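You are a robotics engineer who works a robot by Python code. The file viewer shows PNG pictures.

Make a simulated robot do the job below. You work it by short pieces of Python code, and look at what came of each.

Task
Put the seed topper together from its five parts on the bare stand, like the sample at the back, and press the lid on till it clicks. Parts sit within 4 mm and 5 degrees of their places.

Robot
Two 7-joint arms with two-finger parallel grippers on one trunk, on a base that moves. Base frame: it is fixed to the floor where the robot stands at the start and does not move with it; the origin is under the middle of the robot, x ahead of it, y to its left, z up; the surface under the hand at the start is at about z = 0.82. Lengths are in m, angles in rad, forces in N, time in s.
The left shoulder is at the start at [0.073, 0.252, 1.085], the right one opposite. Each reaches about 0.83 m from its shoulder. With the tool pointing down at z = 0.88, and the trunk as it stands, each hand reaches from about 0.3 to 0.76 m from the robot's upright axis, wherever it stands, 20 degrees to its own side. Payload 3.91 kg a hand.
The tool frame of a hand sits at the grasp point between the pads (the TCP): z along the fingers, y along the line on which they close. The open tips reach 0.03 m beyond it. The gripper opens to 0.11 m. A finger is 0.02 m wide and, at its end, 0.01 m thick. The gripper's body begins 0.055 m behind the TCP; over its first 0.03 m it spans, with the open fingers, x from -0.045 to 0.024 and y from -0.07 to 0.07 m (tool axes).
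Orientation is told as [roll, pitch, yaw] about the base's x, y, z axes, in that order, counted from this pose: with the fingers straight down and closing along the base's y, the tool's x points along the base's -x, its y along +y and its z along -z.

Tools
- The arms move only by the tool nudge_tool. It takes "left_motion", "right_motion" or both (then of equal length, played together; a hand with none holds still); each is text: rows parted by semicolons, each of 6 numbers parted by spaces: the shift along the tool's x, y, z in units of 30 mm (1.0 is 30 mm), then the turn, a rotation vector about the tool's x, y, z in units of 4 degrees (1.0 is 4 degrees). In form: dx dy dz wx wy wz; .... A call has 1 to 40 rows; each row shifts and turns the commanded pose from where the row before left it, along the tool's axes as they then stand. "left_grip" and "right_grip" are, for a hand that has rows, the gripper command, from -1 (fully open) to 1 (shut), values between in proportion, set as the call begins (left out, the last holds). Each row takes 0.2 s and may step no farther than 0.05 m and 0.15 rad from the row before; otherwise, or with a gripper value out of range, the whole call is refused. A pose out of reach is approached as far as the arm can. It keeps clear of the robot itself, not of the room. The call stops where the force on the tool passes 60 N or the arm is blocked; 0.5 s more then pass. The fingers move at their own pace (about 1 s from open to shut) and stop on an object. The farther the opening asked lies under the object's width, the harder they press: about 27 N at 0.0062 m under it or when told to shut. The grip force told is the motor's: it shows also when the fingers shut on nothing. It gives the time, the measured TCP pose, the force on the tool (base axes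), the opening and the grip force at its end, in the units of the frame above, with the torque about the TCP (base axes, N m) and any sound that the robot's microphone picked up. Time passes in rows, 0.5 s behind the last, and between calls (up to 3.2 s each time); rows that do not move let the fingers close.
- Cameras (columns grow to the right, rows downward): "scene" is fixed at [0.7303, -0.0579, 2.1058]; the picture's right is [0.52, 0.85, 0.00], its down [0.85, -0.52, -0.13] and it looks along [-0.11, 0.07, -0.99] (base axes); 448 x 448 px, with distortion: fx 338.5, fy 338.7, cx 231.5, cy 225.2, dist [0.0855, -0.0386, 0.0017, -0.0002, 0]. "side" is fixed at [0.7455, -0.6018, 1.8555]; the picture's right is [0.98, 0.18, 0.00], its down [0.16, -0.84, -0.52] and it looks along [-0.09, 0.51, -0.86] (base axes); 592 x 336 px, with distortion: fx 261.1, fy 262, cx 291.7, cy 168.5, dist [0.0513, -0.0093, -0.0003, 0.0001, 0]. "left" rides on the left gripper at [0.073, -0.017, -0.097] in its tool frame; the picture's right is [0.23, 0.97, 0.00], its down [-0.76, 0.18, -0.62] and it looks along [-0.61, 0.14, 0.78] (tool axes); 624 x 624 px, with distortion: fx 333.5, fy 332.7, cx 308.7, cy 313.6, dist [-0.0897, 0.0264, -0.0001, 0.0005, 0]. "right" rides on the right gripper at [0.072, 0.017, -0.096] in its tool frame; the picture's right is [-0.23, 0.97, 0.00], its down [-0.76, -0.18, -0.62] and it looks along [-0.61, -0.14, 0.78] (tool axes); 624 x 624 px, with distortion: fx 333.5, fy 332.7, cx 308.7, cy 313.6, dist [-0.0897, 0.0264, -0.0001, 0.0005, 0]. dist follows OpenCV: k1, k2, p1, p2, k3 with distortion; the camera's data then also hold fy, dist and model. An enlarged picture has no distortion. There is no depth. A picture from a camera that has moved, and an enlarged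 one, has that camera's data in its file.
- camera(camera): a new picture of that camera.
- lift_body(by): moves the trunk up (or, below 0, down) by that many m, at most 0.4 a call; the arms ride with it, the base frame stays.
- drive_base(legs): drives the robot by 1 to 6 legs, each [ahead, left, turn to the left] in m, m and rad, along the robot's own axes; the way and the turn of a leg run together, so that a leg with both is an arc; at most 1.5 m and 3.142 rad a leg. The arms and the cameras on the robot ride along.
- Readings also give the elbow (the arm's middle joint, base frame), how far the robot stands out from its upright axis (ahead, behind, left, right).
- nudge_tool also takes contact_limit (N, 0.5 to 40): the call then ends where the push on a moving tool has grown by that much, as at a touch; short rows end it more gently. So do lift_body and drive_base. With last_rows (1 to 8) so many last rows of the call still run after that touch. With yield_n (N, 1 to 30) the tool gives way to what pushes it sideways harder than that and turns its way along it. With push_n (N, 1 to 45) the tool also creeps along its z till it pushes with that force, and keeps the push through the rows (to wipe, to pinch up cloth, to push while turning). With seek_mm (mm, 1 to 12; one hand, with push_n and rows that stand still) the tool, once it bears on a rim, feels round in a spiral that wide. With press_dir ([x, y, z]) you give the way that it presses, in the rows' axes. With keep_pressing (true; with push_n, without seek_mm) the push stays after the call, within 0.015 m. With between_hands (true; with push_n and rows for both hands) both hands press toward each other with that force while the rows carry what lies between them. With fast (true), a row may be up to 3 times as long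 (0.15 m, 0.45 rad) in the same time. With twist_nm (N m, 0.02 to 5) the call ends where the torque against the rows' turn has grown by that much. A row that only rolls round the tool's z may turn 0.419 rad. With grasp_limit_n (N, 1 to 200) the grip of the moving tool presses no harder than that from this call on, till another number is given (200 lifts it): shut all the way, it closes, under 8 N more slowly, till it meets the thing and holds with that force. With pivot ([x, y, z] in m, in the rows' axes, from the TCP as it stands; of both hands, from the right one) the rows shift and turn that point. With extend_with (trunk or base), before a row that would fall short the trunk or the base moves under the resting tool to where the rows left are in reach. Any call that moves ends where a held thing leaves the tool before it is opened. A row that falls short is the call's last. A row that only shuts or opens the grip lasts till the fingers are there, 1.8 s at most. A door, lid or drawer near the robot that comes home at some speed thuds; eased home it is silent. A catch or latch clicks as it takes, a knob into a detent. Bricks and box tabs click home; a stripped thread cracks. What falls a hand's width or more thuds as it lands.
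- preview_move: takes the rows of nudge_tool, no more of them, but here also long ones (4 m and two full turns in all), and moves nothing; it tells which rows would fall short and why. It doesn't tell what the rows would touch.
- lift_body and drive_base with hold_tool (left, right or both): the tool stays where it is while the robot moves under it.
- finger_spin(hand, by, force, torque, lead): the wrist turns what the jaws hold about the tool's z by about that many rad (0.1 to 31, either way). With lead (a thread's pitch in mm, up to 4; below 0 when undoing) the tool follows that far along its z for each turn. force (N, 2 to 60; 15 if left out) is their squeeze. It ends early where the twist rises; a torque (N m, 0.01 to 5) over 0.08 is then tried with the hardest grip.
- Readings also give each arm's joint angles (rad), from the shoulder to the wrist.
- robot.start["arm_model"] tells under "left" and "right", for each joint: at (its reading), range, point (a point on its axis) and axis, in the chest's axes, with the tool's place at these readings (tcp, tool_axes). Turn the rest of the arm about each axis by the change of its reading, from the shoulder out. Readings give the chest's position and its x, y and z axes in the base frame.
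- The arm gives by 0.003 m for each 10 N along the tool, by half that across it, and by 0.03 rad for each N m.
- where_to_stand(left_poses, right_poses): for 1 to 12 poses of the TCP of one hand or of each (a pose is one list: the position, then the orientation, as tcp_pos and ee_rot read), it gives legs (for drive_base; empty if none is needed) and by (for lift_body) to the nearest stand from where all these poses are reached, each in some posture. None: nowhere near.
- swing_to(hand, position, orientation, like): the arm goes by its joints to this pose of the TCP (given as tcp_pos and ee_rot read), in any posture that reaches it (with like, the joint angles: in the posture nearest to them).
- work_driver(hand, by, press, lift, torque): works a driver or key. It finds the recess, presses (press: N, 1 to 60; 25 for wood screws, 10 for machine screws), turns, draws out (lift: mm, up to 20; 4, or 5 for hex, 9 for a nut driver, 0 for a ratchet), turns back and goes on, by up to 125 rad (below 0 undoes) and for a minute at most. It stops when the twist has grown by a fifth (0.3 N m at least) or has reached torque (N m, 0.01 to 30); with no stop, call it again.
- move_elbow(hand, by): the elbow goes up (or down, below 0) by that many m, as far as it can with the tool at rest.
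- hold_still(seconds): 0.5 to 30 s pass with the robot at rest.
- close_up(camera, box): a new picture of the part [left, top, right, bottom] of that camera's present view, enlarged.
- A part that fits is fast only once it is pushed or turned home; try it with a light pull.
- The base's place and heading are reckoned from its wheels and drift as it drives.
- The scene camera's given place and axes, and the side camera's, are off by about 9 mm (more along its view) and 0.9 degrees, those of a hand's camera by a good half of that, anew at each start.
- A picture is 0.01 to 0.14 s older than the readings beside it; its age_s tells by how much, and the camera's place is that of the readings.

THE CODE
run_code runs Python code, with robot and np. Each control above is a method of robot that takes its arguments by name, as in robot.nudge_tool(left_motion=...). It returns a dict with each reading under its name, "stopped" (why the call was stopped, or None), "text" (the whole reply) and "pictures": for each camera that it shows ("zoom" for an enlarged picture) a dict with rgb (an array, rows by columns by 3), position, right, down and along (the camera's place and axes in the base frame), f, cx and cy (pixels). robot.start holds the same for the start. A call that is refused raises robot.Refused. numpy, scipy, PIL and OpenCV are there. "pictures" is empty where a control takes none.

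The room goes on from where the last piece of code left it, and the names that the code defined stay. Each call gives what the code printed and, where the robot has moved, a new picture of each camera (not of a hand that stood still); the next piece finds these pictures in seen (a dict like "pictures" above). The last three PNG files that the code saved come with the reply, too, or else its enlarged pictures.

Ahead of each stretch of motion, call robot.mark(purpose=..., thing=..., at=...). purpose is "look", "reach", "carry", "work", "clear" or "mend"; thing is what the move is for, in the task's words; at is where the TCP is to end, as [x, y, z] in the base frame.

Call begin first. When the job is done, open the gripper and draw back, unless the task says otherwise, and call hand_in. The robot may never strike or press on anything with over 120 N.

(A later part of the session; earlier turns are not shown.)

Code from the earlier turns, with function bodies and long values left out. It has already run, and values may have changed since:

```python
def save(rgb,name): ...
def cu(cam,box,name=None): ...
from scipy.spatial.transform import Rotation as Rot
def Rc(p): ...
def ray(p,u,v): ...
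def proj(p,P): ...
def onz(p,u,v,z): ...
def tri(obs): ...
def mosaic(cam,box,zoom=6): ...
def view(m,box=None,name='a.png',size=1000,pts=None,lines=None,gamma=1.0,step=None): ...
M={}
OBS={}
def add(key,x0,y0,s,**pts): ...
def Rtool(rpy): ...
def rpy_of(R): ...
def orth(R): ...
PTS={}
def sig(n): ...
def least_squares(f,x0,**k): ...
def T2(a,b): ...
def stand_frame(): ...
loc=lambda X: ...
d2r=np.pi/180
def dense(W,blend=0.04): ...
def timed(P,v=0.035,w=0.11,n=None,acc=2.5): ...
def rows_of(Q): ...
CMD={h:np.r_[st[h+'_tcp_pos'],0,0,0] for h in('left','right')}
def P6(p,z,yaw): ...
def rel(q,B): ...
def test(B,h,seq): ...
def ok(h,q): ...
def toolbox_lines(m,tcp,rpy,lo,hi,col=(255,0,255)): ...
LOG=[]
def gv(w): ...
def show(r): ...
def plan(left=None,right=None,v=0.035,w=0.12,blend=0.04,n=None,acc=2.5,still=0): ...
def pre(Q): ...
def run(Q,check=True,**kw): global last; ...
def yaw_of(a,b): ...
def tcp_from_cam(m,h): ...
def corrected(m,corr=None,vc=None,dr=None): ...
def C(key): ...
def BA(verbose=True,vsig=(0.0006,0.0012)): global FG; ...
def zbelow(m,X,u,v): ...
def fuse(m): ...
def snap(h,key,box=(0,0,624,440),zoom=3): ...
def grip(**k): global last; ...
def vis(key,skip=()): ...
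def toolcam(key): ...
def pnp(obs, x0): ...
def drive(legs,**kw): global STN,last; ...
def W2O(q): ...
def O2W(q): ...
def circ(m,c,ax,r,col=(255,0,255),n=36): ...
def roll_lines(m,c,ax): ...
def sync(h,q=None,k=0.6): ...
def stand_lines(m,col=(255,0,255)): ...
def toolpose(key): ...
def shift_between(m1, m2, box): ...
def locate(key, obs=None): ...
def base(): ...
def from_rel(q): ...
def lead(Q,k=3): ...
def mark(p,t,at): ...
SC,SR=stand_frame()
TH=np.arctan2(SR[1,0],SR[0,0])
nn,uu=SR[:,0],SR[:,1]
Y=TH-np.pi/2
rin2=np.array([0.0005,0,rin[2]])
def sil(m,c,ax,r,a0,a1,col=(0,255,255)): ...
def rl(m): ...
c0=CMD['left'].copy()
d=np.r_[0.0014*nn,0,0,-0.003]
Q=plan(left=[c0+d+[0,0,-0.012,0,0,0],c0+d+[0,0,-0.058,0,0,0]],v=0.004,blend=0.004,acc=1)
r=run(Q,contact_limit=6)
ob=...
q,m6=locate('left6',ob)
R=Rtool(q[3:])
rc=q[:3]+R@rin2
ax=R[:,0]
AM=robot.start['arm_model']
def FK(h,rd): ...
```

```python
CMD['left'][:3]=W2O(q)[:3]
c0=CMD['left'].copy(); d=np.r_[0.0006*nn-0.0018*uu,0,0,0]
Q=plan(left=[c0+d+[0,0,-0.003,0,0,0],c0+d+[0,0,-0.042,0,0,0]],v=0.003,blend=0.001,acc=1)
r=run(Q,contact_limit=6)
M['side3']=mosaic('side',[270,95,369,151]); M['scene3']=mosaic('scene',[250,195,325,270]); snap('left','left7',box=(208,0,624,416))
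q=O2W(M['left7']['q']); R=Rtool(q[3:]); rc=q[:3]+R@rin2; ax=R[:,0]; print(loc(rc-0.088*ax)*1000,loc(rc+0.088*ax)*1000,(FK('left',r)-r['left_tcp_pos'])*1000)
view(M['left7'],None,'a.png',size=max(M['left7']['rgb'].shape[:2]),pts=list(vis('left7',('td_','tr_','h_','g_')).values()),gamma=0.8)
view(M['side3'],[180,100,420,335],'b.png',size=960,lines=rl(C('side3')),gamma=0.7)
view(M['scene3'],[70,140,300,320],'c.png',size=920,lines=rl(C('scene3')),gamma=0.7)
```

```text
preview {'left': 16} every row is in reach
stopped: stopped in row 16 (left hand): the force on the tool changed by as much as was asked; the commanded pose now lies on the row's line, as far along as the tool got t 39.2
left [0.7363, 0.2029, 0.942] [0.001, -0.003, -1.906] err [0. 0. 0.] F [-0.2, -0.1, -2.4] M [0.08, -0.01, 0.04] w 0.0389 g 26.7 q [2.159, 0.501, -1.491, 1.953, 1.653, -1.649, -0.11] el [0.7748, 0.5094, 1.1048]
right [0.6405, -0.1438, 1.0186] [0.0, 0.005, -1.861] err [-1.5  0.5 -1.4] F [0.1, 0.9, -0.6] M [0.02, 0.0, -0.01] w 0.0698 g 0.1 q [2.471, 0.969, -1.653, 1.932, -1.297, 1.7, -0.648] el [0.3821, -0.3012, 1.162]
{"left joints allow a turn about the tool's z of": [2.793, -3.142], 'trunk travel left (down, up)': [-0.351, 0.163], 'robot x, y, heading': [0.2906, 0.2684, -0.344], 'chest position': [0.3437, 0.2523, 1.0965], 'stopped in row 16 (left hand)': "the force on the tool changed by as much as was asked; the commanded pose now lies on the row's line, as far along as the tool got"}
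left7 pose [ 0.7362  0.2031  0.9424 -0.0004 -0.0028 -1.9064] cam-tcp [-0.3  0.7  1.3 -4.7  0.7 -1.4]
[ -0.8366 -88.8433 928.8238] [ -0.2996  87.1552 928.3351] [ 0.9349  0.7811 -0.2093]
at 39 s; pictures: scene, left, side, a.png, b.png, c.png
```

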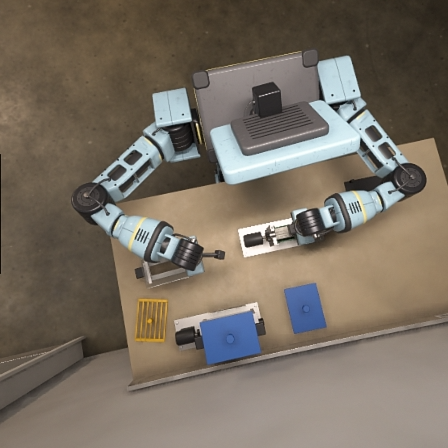

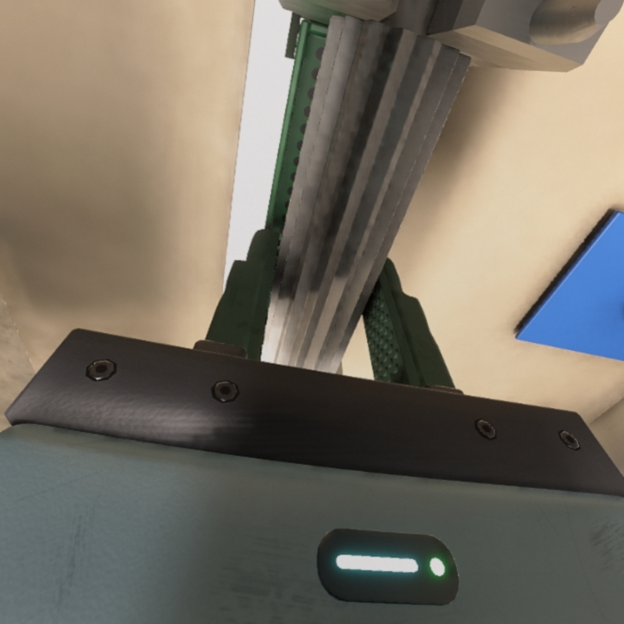

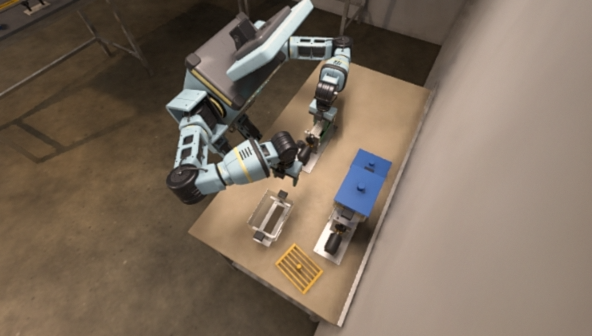

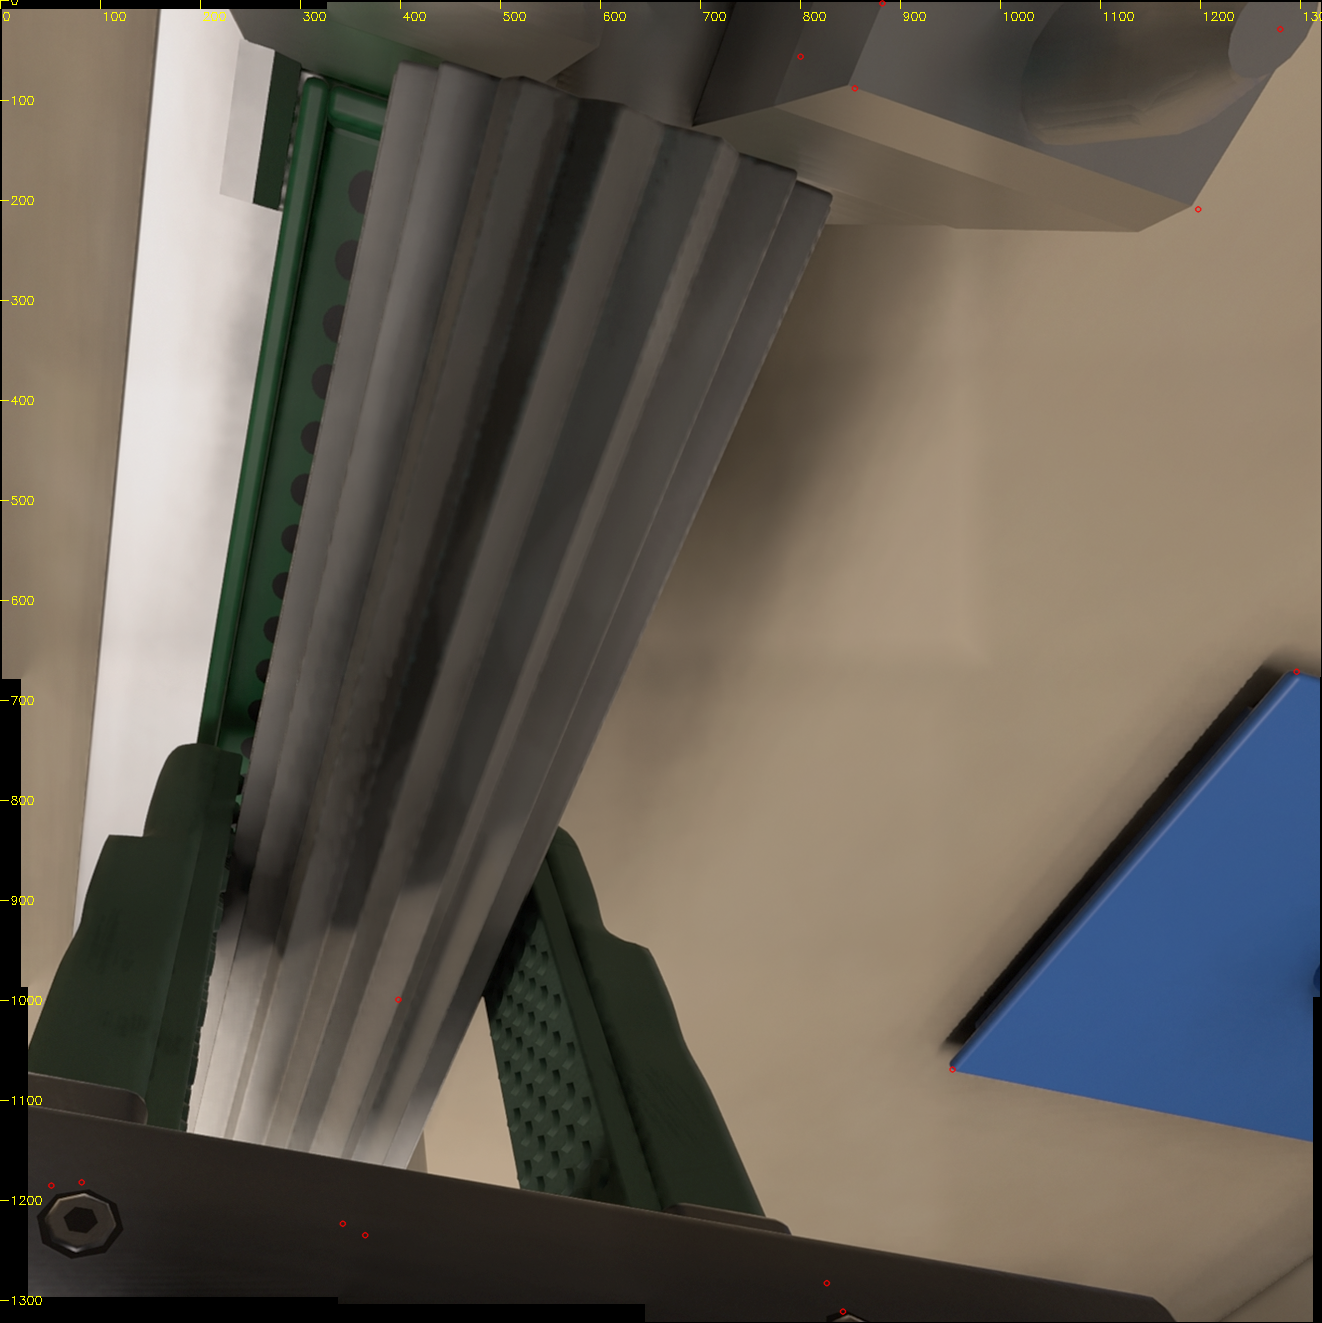

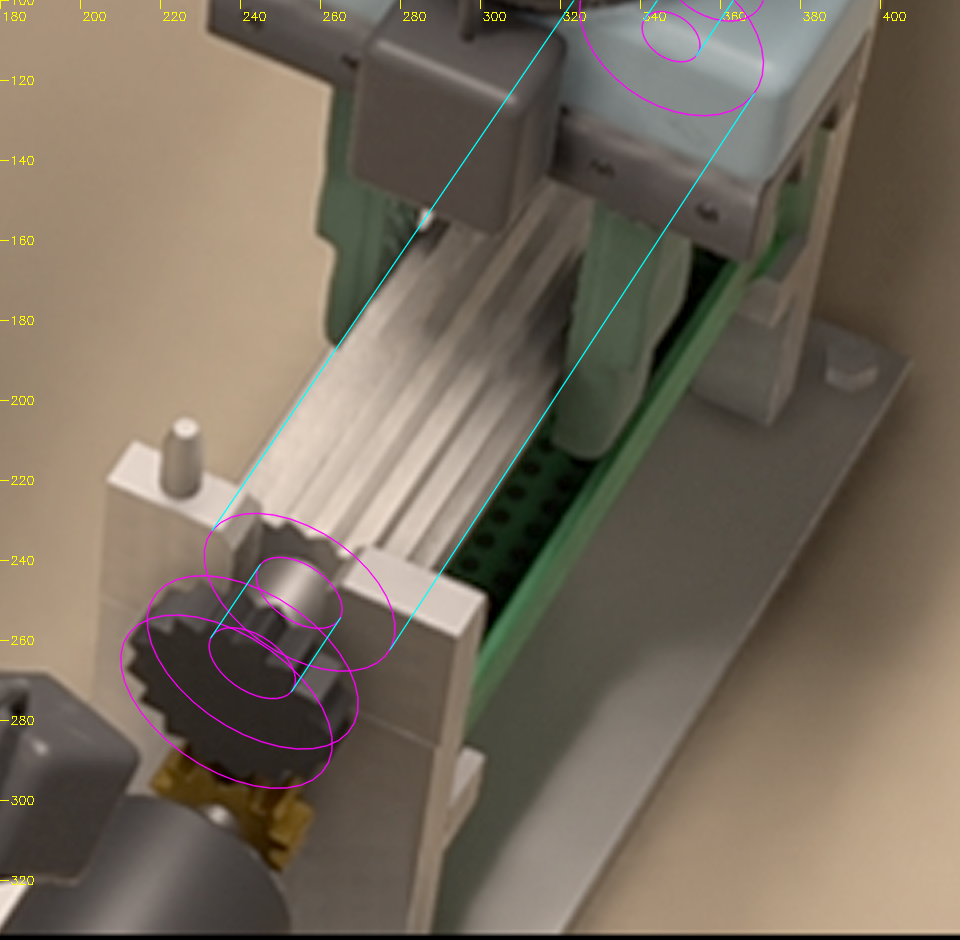

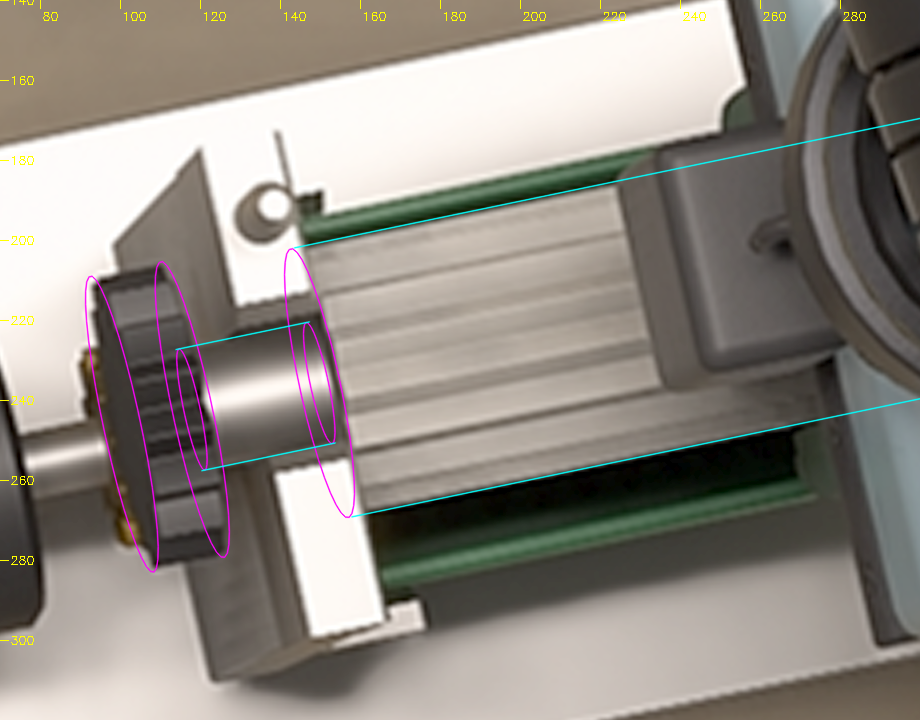

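```python
snap('right','right7',box=(208,130,624,420))
v_=vis('right7',('td_','tr_')); view(M['right7'],None,'a.png',size=max(M['right7']['rgb'].shape[:2]),pts=list(v_.values())); print({n:np.round(q,1).tolist() for n,q in v_.items()})
def hopper():
    c=np.mean([PTS[k] for k in PTS if k.startswith(('h_l','h_fl','h_hole'))],0)
    y=yaw_of(sum(PTS[k] for k in ['h_fl_Mn','h_fl_Mf','h_lM_no','h_lM_fo','h_lM_ni','h_lM_fi']),sum(PTS[k] for k in ['h_fl_En','h_fl_Ef','h_lE_no','h_lE_fo','h_lE_ni','h_lE_fi']))
    return np.r_[c[:2],0],y-np.pi,np.array([np.cos(y),np.sin(y),0])
HC,HY,HU=hopper(); HN=np.array([HU[1],-HU[0],0]); print(HC,HY)
for k in PTS:
    if k.startswith(('h_','tab')): print(k,np.round(np.array([(PTS[k]-HC)@HN,(PTS[k]-HC)@HU,PTS[k][2]])*1000,1))
def emu(B,left=None,right=None):
    kw={}
    for h,s in(('left',left),('right',right)): kw[h+'_motion']=rows_of([CMD[h]]+[from_rel(rel(q,B)) for q in s])
    print(robot.preview_move(**kw)['text'])
def stand_at(P,x,y,hd): return np.array([P[0]-x*np.cos(hd)+y*np.sin(hd),P[1]-x*np.sin(hd)-y*np.cos(hd),hd])
B2=stand_at(HC+0.096*HU,0.46,-0.10,TH); print('B2',B2,rel(P6(B2,0,B2[2]),base()))
emu(B2,left=[P6(HC+0.096*HU,z,HY) for z in(1.03,0.915,1.09)],right=[P6(HC-0.096*HU,z,HY) for z in(1.03,0.915,1.09)])
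yg=yaw_of(PTS['g_Mn']+PTS['g_En'],PTS['g_Mf']+PTS['g_Ef']); yl=yaw_of(PTS['l_Mn']+PTS['l_En'],PTS['l_Mf']+PTS['l_Ef']); print(yg,yl)
for x,y,dl in((0.41,0.10,4),(0.40,0.10,3),(0.40,0.115,3)):
    B3=stand_at(SC,x,y,TH-dl*d2r); print('B3',B3,rel(P6(PTS['g_knob'],0,yg),B3),rel(P6(PTS['l_knob'],0,yl),B3))
    Lp=P6(PTS['l_knob'],0.95,yl); G=lambda z:P6(PTS['g_knob'],z,yg); Lw=P6(SC+0.3*uu+0.1*nn,1.0,yl); Rw=P6(SC-0.35*uu+0.05*nn,1.05,Y)
    emu(B3,left=[P6(SC+0.096*uu,1.09,Y),P6(SC+0.096*uu,1.05,Y),Lw,Lw,Lw,Lw,Lw,Lp,P6(PTS['l_knob'],0.86,yl),P6(SC+0.18*nn,1.12,yl-0.5),P6(SC,1.125,Y),P6(SC,1.09,Y)],
          right=[P6(SC-0.096*uu,1.09,Y),P6(SC-0.096*uu,1.05,Y),G(0.95),G(0.855),P6(SC-0.3*uu+0.05*nn,1.12,Y+0.5),P6(SC,1.12,Y),P6(SC,1.055,Y),Rw,Rw,Rw,Rw,Rw])
```

```text
right7 pose [ 0.6409 -0.1433  1.0184  0.0001  0.0053 -1.8607] cam-tcp [ 1.5  1.6 -0.6  0.5  1.1  0.9]
{'h_rim_Mn': [286.1, 919.9], 'h_rim_En': [122.0, 554.2], 'h_rim_Mf': [640.4, 869.6], 'h_rim_Ef': [615.7, 452.9], 'h_lM_no': [322.5, 805.6], 'h_lM_ni': [316.6, 789.4], 'h_lM_fo': [566.3, 767.2], 'h_lM_fi': [564.0, 749.7], 'h_lE_ni': [207.2, 488.9], 'h_lE_no': [197.7, 461.2], 'h_lE_fi': [524.1, 421.7], 'h_lE_fo': [519.7, 391.1], 'h_fl_En': [220.3, 297.1], 'h_fl_Ef': [447.2, 242.1], 'h_fl_Mn': [353.2, 725.0], 'h_fl_Mf': [518.9, 696.8], 'h_holeE': [414.7, 281.7], 'tabM': [458.6, 880.7], 'tabE': [342.0, 417.0], 'h_holeM': [375.1, 705.0], 'g_knob': [889.6, 705.1], 'sb_Mn': [1000.8, 471.9], 'spl_Mn': [956.4, 493.5], 'g_Mn': [645.3, 744.7], 'g_En': [724.9, 545.5], 'g_Mf': [975.2, 760.0], 'g_Ef': [1113.7, 566.6], 'spl_Mf': [1295.0, 442.4], 'sb_Mf': [1283.4, 429.5]}
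[ 0.609  -0.2539  0.    ] -1.8505426752879799
h_rim_Mn [-58.6 -78.7 928.1]
h_rim_En [-58.7  78.7 928. ]
h_rim_Mf [ 58.9 -78.7 928.1]
h_rim_Ef [ 59.   78.7 928.1]
h_lM_no [-44.6 -75.4 884.4]
h_lM_ni [-44.6 -66.1 884.3]
h_lM_fo [ 44.7 -75.6 884.4]
h_lM_fi [ 44.6 -66.3 884.4]
h_lE_ni [-44.7  66.3 884.4]
h_lE_no [-44.5  75.5 884.3]
h_lE_fi [ 44.8  66.2 884.3]
h_lE_fo [ 44.6  75.5 884.3]
h_fl_En [-35.7  97.6 824.3]
h_fl_Ef [ 35.5  97.5 824.4]
h_fl_Mn [-35.6 -97.5 824.4]
h_fl_Mf [ 35.6 -97.7 824.4]
h_holeE [ 23.9  87.9 824.4]
tabM [ -0.  -93.7 912. ]
tabE [ -0.2  93.7 912. ]
h_holeM [-24.  -88.  824.4]
B2 [ 0.2336  0.0835 -0.3337] [ 0.0087 -0.1932  0.      0.      0.      0.0103]
every row is in reach
-0.5863155798253256 -0.3348766440693727
B3 [ 0.3232  0.2746 -0.4035] [ 0.6563 -0.4638  0.      0.      0.     -0.1828] [0.6915 0.1016 0.     0.     0.     0.0687]
every row is in reach
B3 [ 0.3313  0.2635 -0.3861] [ 0.6364 -0.468   0.      0.      0.     -0.2002] [0.6814 0.0967 0.     0.     0.     0.0512]
every row is in reach
B3 [ 0.3257  0.2496 -0.3861] [ 0.6364 -0.453   0.      0.      0.     -0.2002] [0.6814 0.1117 0.     0.     0.     0.0512]
every row is in reach
at 39 s; pictures: scene, side, a.png
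```

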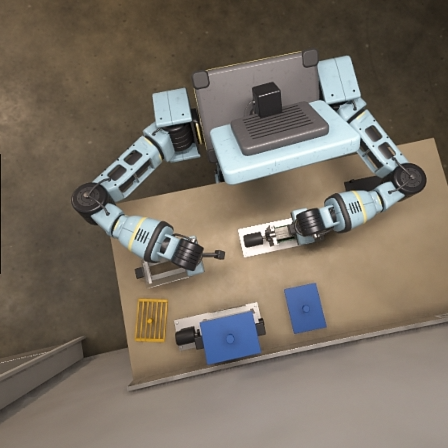

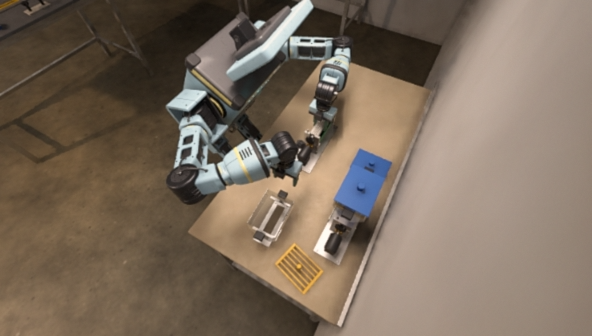

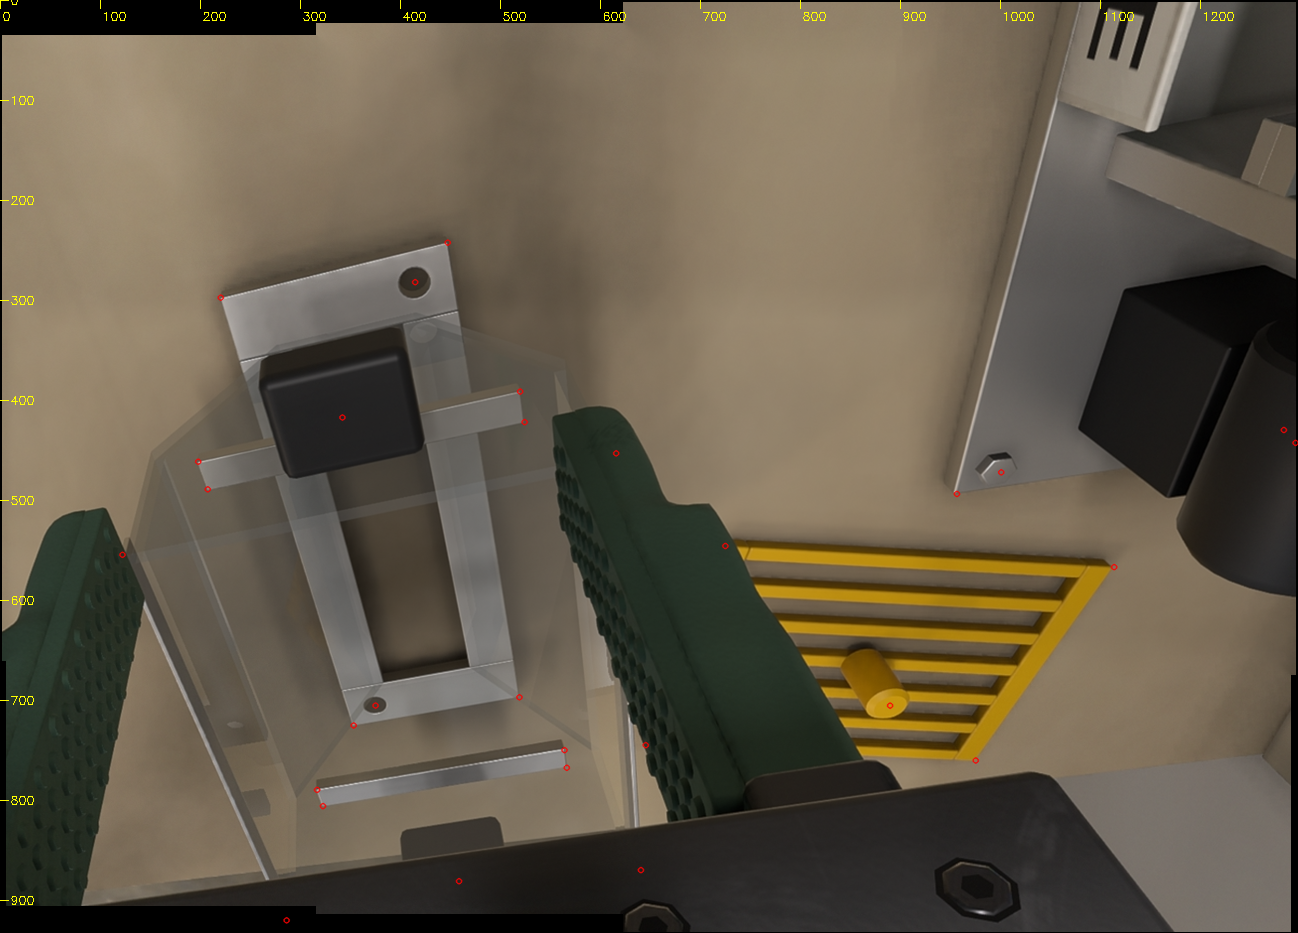

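```python
c0=CMD['left'].copy()
tl=from_rel(rel(P6(HC+0.10*HU,1.022,HY),B2)); tr=from_rel(rel(P6(HC-0.096*HU,1.02,HY),B2))
tl[:3]+=CMD['right'][:3]-tr[:3]
Q=lead(plan(left=[P6(c0,1.03,c0[5]),tl],blend=0.03))
mark('clear','fluted roller',tl)
r=run(Q,left_grip=gv(0.068))
if r['stopped'] is None:
    mark('reach','hopper',W2O(P6(HC-0.096*HU,0.915,HY)))
    lg=rel(W2O(P6(B2,0,B2[2])),base()); print(lg)
    r=drive([[lg[0],lg[1],0.0]])
    snap('right','right8',box=(104,0,624,416)); snap('left','left8',box=(104,0,624,416))
    for k,nm in(('right8','a.png'),('left8','b.png')):
        v_=vis(k,('td_','tr_')); view(M[k],None,nm,size=max(M[k]['rgb'].shape[:2]),pts=list(v_.values())); print({n:np.round(q).astype(int).tolist() for n,q in v_.items()})
    M['scene5']=mosaic('scene',[258,195,333,270]); view(M['scene5'],None,'c.png',size=2*max(M['scene5']['rgb'].shape[:2]))
```

```text
preview {'left': 13} every row is in reach
stopped: None t 42.4
left [0.7, 0.043, 1.0235] [0.0, 0.003, -1.858] err [ 1.9 -0.5  1.5] F [-0.5, 0.2, -0.4] M [0.01, 0.01, 0.02] w 0.068 g 0.0 q [2.316, -0.012, -1.44, 1.417, 1.759, -1.73, -0.063] el [0.7389, 0.3424, 1.16]
right [0.6404, -0.1438, 1.0185] [0.0, 0.005, -1.861] err [-1.6  0.5 -1.5] F [-0.5, -0.2, -0.7] M [-0.03, -0.02, 0.01] w 0.0698 g 0.1 q [2.47, 0.969, -1.653, 1.932, -1.299, 1.698, -0.648] el [0.3808, -0.2988, 1.1595]
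{"left joints allow a turn about the tool's z of": [2.967, -3.142], 'trunk travel left (down, up)': [-0.351, 0.163], 'robot x, y, heading': [0.2906, 0.2684, -0.344], 'chest position': [0.3436, 0.2522, 1.0967]}
[ 0.0072 -0.1958  0.      0.      0.      0.0114]
stopped: None t 45.0
left [0.6427, -0.1365, 1.0222] [0.001, 0.001, -1.857] err [-1.9  0.1  0.2] F [0.6, -0.7, -0.4] M [0.0, 0.0, -0.01] w 0.068 g 0.1 q [2.314, -0.01, -1.44, 1.421, 1.759, -1.728, -0.061] el [0.6815, 0.1618, 1.1606]
right [0.5844, -0.3248, 1.0191] [-0.001, 0.008, -1.856] err [-5.5  0.  -0.9] F [1.0, 1.0, 0.0] M [0.0, 0.01, -0.01] w 0.0698 g 0.0 q [2.471, 0.969, -1.653, 1.932, -1.299, 1.698, -0.648] el [0.3267, -0.4848, 1.1624]
{'trunk travel left (down, up)': [-0.351, 0.163], 'robot x, y, heading': [0.2356, 0.0854, -0.337], 'chest position': [0.2858, 0.0699, 1.0969]}
right8 pose [ 0.5847 -0.3248  1.019  -0.0004  0.0069 -1.8558] cam-tcp [ 1.1 -0.1 -0.2  1.9 -3.6  0.5]
left8 pose [ 0.6426 -0.1369  1.0228  0.0006  0.0008 -1.8569] cam-tcp [-0.2 -1.4  2.1 -1.2 -0.6  0.3]
{'h_rim_Mn': [444, 837], 'h_rim_Mf': [982, 718], 'h_lM_no': [521, 731], 'h_lM_ni': [509, 696], 'h_lM_fo': [874, 648], 'h_lM_fi': [870, 609], 'h_fl_Mn': [593, 713], 'h_fl_Mf': [819, 660], 'tabM': [712, 807], 'h_holeM': [621, 675], 'g_knob': [1340, 624], 'sb_Mn': [1528, 176], 'spl_Mn': [1455, 239], 'g_Mn': [993, 753], 'g_En': [1109, 359], 'g_Mf': [1439, 782]}
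{'h_rim_Mn': [349, 1248], 'h_rim_En': [374, 817], 'h_rim_Mf': [705, 1299], 'h_rim_Ef': [875, 919], 'h_lM_no': [421, 1147], 'h_lM_ni': [423, 1129], 'h_lM_fo': [666, 1186], 'h_lM_fi': [672, 1169], 'h_lE_ni': [464, 790], 'h_lE_no': [468, 759], 'h_lE_fi': [785, 858], 'h_lE_fo': [794, 829], 'h_fl_En': [538, 611], 'h_fl_Ef': [768, 666], 'h_fl_Mn': [467, 1079], 'h_fl_Mf': [633, 1107], 'h_holeE': [723, 687], 'tabM': [530, 1261], 'tabE': [648, 780], 'h_holeM': [497, 1067], 'g_knob': [933, 1222], 'sb_Mn': [1091, 1061], 'spl_Mn': [1052, 1066], 'g_Mn': [721, 1189], 'g_En': [865, 1038], 'g_Mf': [966, 1289], 'g_Ef': [1128, 1167], 'spl_Mf': [1279, 1119], 'sb_Mf': [1278, 1106], 's_pinM': [1614, 1171]}
at 45 s; pictures: scene, right, left, side, a.png, b.png, c.png
```

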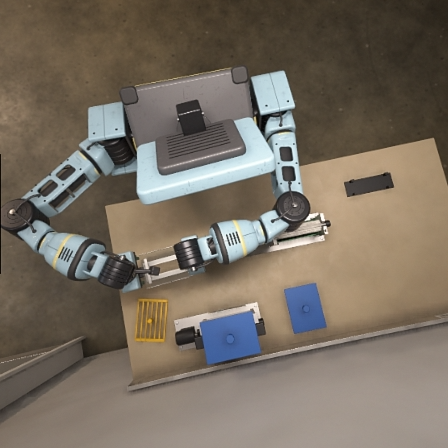

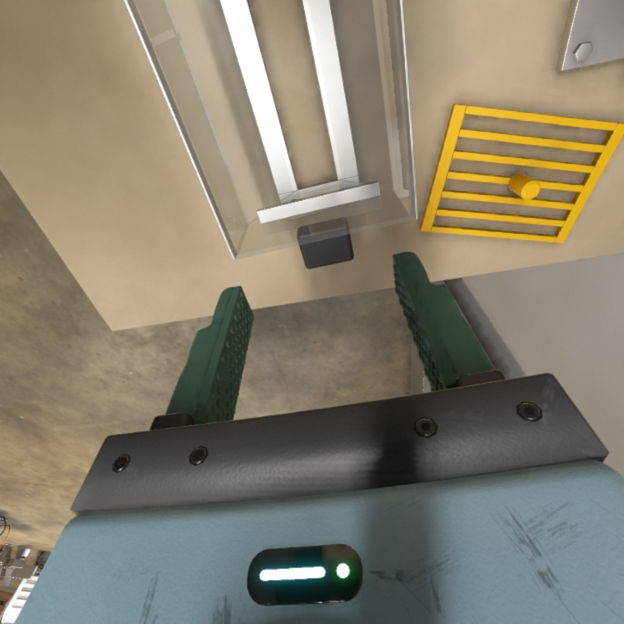

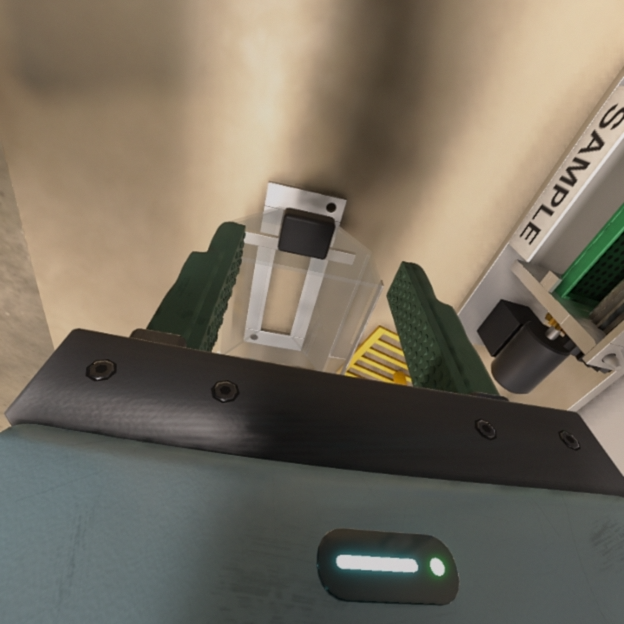

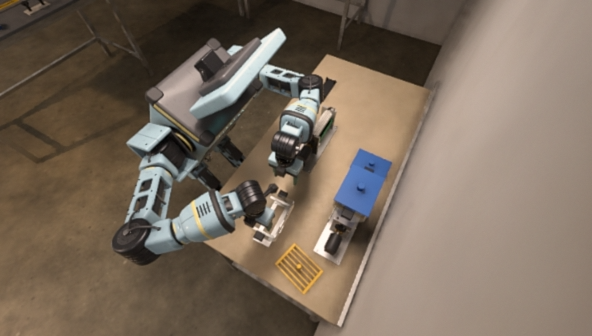

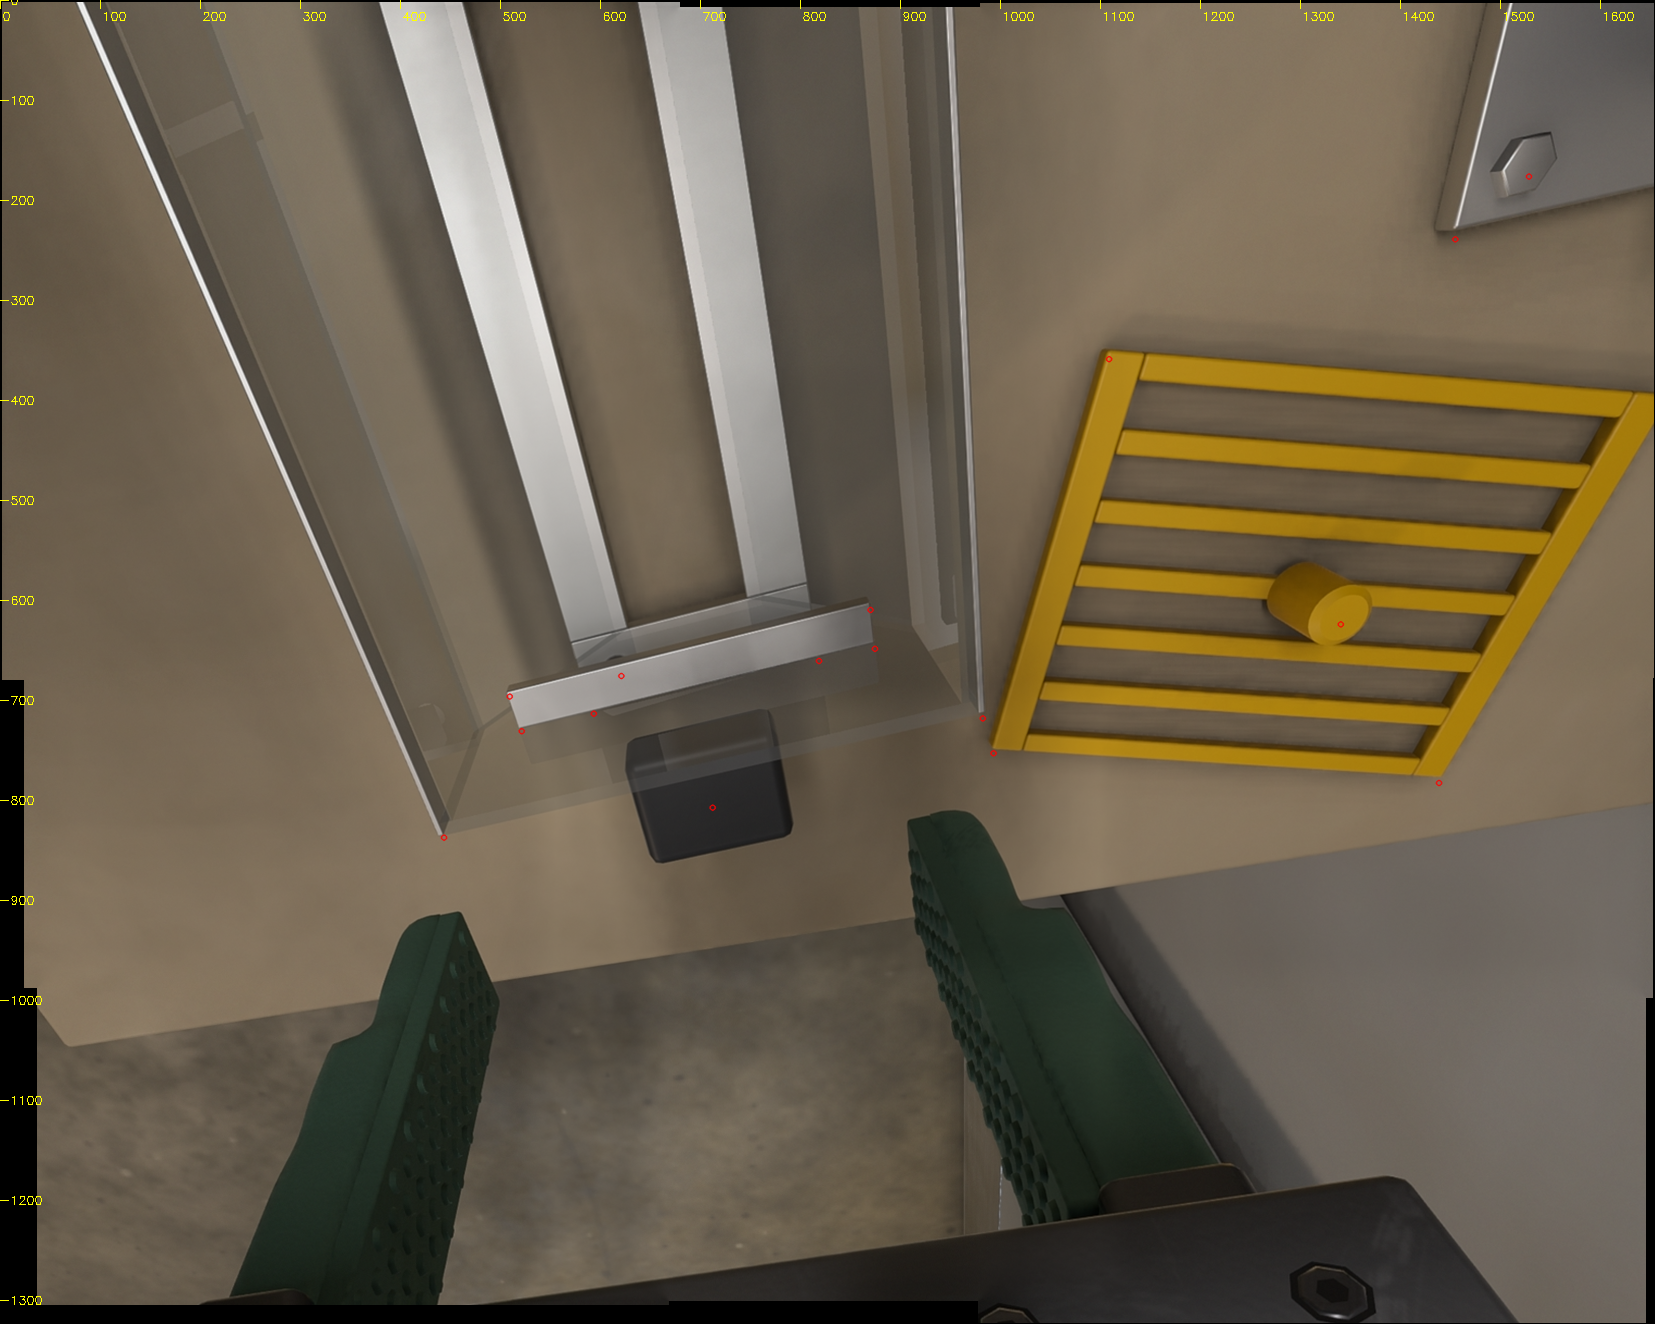

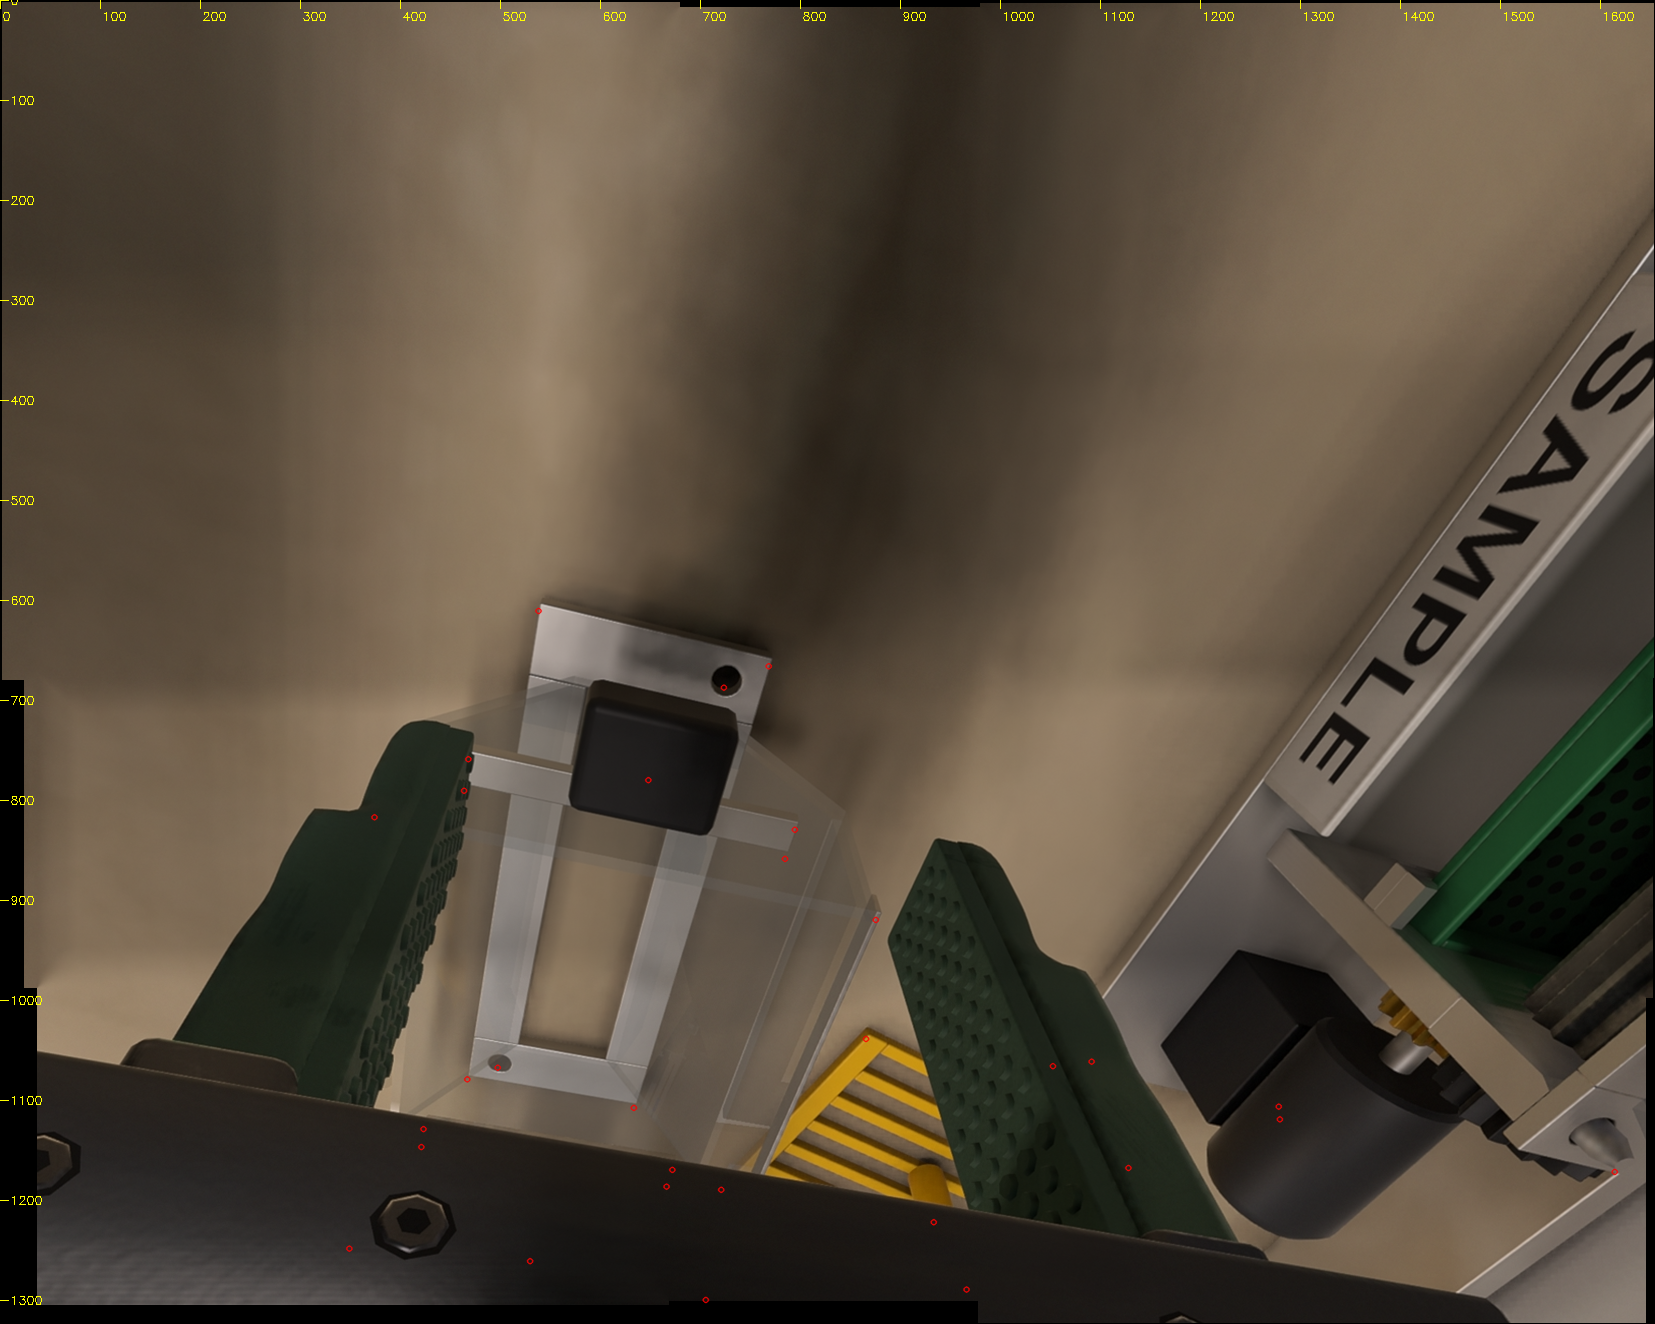

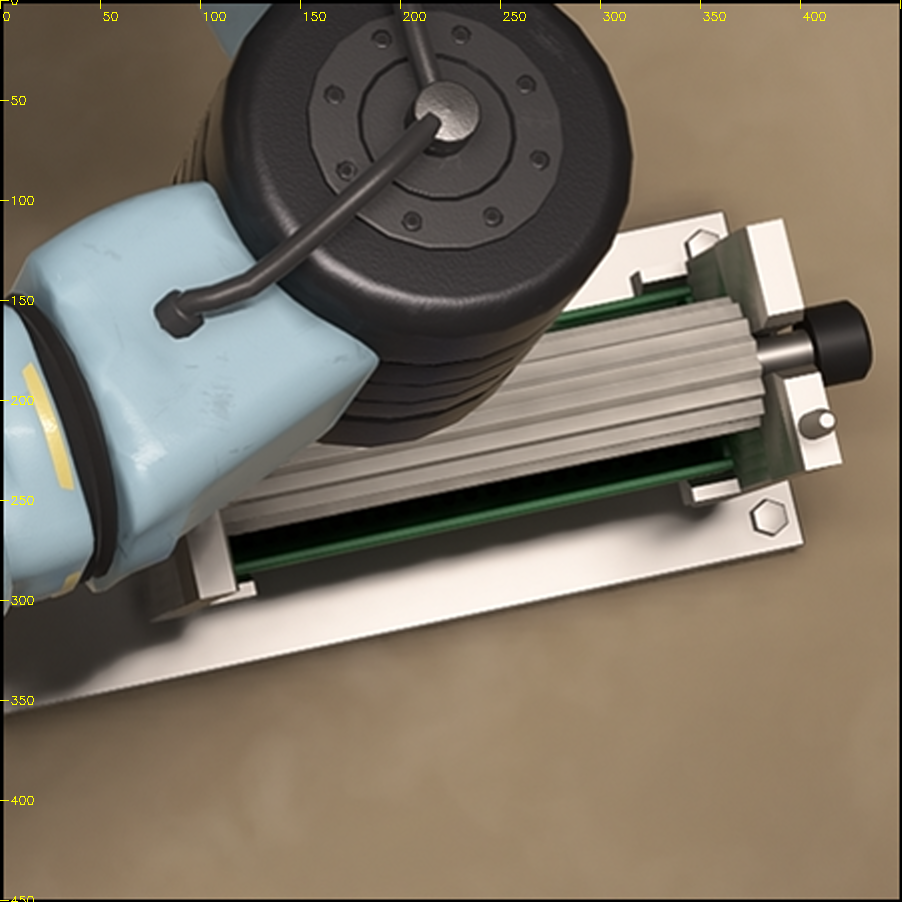

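```python
add('right7',0,0,1,h_fl_En=(220.5,298),h_fl_Ef=(447,243),h_holeE=(414.5,282.3),h_holeM=(375,705),h_lE_no=(198,461.5),h_lE_fo=(519.5,392),g_knob=(888.5,704),spl_Mn=(956,492.5),sb_Mn=(1000,471))
add('right8',0,0,1,h_lM_no=(520,728),h_lM_ni=(508,692),h_lM_fo=(873,642),h_lM_fi=(869,603),g_knob=(1340.5,615.5),spl_Mn=(1455,228),sb_Mn=(1529.5,164.5),g_Mn=(993,748),g_En=(1108,350),g_Mf=(1438,776),h_rim_Mn=(442,834),h_rim_Mf=(982,711))
add('left8',0,0,1,h_fl_En=(541,604),h_fl_Ef=(771,659),h_holeE=(726.5,680.5),h_holeM=(499.5,1063),h_fl_Mn=(469,1075),h_fl_Mf=(636,1103),h_lE_fo=(798,822),h_lE_fi=(788,851),h_rim_Ef=(879,912),s_pinM=(1623,1166))
del OBS['s_pinM']['left8']
BA(vsig=(0.0008,0.0014))
SC,SR=stand_frame(); TH=np.arctan2(SR[1,0],SR[0,0]); nn,uu=SR[:,0],SR[:,1]; Y=TH-np.pi/2; print(SC,TH)
HC,HY,HU=hopper(); HN=np.array([HU[1],-HU[0],0]); print(HC,HY,PTS['tabM'])
sync('right',W2O(toolpose('right8')),0.85); sync('left',W2O(toolpose('left8')),0.85)
ZT=PTS['tabM'][2]+0.004
gl=W2O(P6(HC+0.096*HU,ZT,HY)); gr=W2O(P6(HC-0.096*HU,ZT,HY)); up=np.array([0,0,0.065,0,0,0])
Q=plan(left=[gl+up,gl],right=[gr+up,gr],v=0.02,blend=0.02)
mark('reach','hopper',gr)
r=run(Q,left_grip=gv(0.058),right_grip=gv(0.058))
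snap('right','right9',box=(0,0,624,416)); snap('left','left9',box=(104,0,624,416))
for k,nm in(('right9','a.png'),('left9','b.png')):
    v_=vis(k,('td_','tr_')); view(M[k],None,nm,size=max(M[k]['rgb'].shape[:2]),pts=list(v_.values())); print({n:np.round(q).astype(int).tolist() for n,q in v_.items()})
```

```text
scene [ -3.   -3.1  -6.6 -11.9   1.9  -6. ] sd [1.7 1.6 2.1 1.1 1.2 1.6]
side [-3.9 -1.  -5.4 -1.  10.4 -2.7] sd [1.6 1.6 1.9 1.1 1.3 1.5]
left [ -5.4   2.6  -0.2   2.9  -0.6 -11.5] sd [0.3 0.7 1.2 1.5 1.4 1.5]
right [ -4.5  -7.5 -12.5   5.6  -2.    1.3] sd [0.3 0.7 1.2 1.  1.3 1.2]
left0 [ 0.15  0.11  0.09  0.15 -0.35  0.2 ]
left1 [-0.11  0.13 -0.21  0.19  0.35  0.11]
left2 [-0.08  0.05  0.06 -0.05 -0.02 -0.16]
left3 [ 0.3  -0.09  0.08 -0.05 -0.09  0.06]
left5 [-0.2  -0.07 -0.36  0.54 -0.16 -0.32]
left8 [-0.35 -0.22  0.28 -0.33  0.32  0.24]
right0 [-0.12 -0.19 -0.42  0.7   0.55 -0.08]
right1 [ 0.1  -0.06  1.09 -0.12 -0.1  -0.41]
right3 [0.04 0.02 0.13 0.36 0.51 0.19]
right4 [-0.25 -0.43 -0.1  -0.31 -0.09 -0.22]
right5 [-0.09  0.25 -0.23 -0.29  0.26  1.51]
right6 [ 0.32  0.14 -0.53  1.32  1.   -0.1 ]
right7 [ 0.02  0.14  0.21 -0.32 -0.21 -0.31]
right8 [ 0.35  0.22  0.02 -0.63 -0.64 -0.42]
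drift {1: array([ 2.7,  1.5, -1.6]), 2: array([ 3.1, -0.6, -4.3])} finger [0.0096 0.0553 0.0301] sd pinM [0.7336 0.7886 1.3401]
left0 rms 1.40 []
left1 rms 0.56 []
left2 rms 0.90 []
left3 rms 0.45 []
left5 rms 0.66 []
left8 rms 0.32 []
right0 rms 0.71 []
right1 rms 0.42 []
right3 rms 0.75 []
right4 rms 0.88 []
right5 rms 0.61 []
right6 rms 0.63 []
right7 rms 0.30 []
right8 rms 0.60 []
scene0 rms 0.44 []
side0 rms 0.50 []
[0.7399 0.2056 0.    ] -0.3342301945150704
[ 0.609 -0.254  0.   ] -1.8512367162305725 [ 0.583  -0.344   0.9119]
preview {'left': 9, 'right': 9} every row is in reach
stopped: None t 47.2
left [0.6335, -0.1623, 0.9164] [0.002, 0.002, -1.85] err [-0.5 -0.7  0.5] F [0.5, 0.7, 0.6] M [0.0, -0.01, -0.01] w 0.058 g 0.0 q [2.155, -0.07, -1.573, 1.41, 1.62, -1.576, -0.033] el [0.6783, 0.1428, 1.1053]
right [0.5798, -0.3466, 0.9153] [0.002, 0.004, -1.849] err [-1.8 -0.3 -0.6] F [-0.3, 0.1, -0.2] M [0.01, 0.01, -0.02] w 0.058 g 0.0 q [2.293, 1.047, -1.747, 1.988, -1.489, 1.518, -0.7] el [0.3058, -0.4931, 1.117]
{"left joints allow a turn about the tool's z of": [2.967, -2.967], "right joints allow a turn about the tool's z of": [3.665, -2.269], 'trunk travel left (down, up)': [-0.351, 0.163], 'robot x, y, heading': [0.2355, 0.0852, -0.337], 'chest position': [0.2852, 0.0704, 1.0976]}
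right9 pose [ 0.5798 -0.3466  0.9152  0.002   0.0039 -1.8484] cam-tcp [ 0.1  0.2 -0.3 -0.1 -0.3  2. ]
left9 pose [ 0.6335 -0.1622  0.9171  0.0011  0.0017 -1.85  ] cam-tcp [-0.   0.5  2.3 -3.1 -0.9  0.1]
{'h_rim_Mn': [536, 1081], 'h_rim_Mf': [1535, 893], 'h_lM_no': [708, 857], 'h_lM_ni': [683, 804], 'h_lM_fo': [1293, 731], 'h_lM_fi': [1291, 667], 'h_fl_Mn': [848, 795], 'h_fl_Mf': [1178, 722], 'tabM': [1019, 1005], 'h_holeM': [886, 743], 'g_Mn': [1424, 850], 'g_En': [1664, 253]}
{'h_rim_En': [193, 1034], 'h_rim_Ef': [1094, 1189], 'h_lE_ni': [388, 931], 'h_lE_no': [393, 884], 'h_lE_fi': [900, 1030], 'h_lE_fo': [920, 990], 'h_fl_En': [514, 635], 'h_fl_Ef': [860, 718], 'h_fl_Mn': [426, 1246], 'h_fl_Mf': [646, 1279], 'h_holeE': [792, 749], 'tabE': [698, 949], 'h_holeM': [466, 1233], 'sb_Mn': [1262, 1233], 'spl_Mn': [1206, 1235], 'g_En': [959, 1201], 'spl_Mf': [1493, 1296], 'sb_Mf': [1500, 1285]}
at 47 s; pictures: scene, right, left, side, a.png, b.png
```

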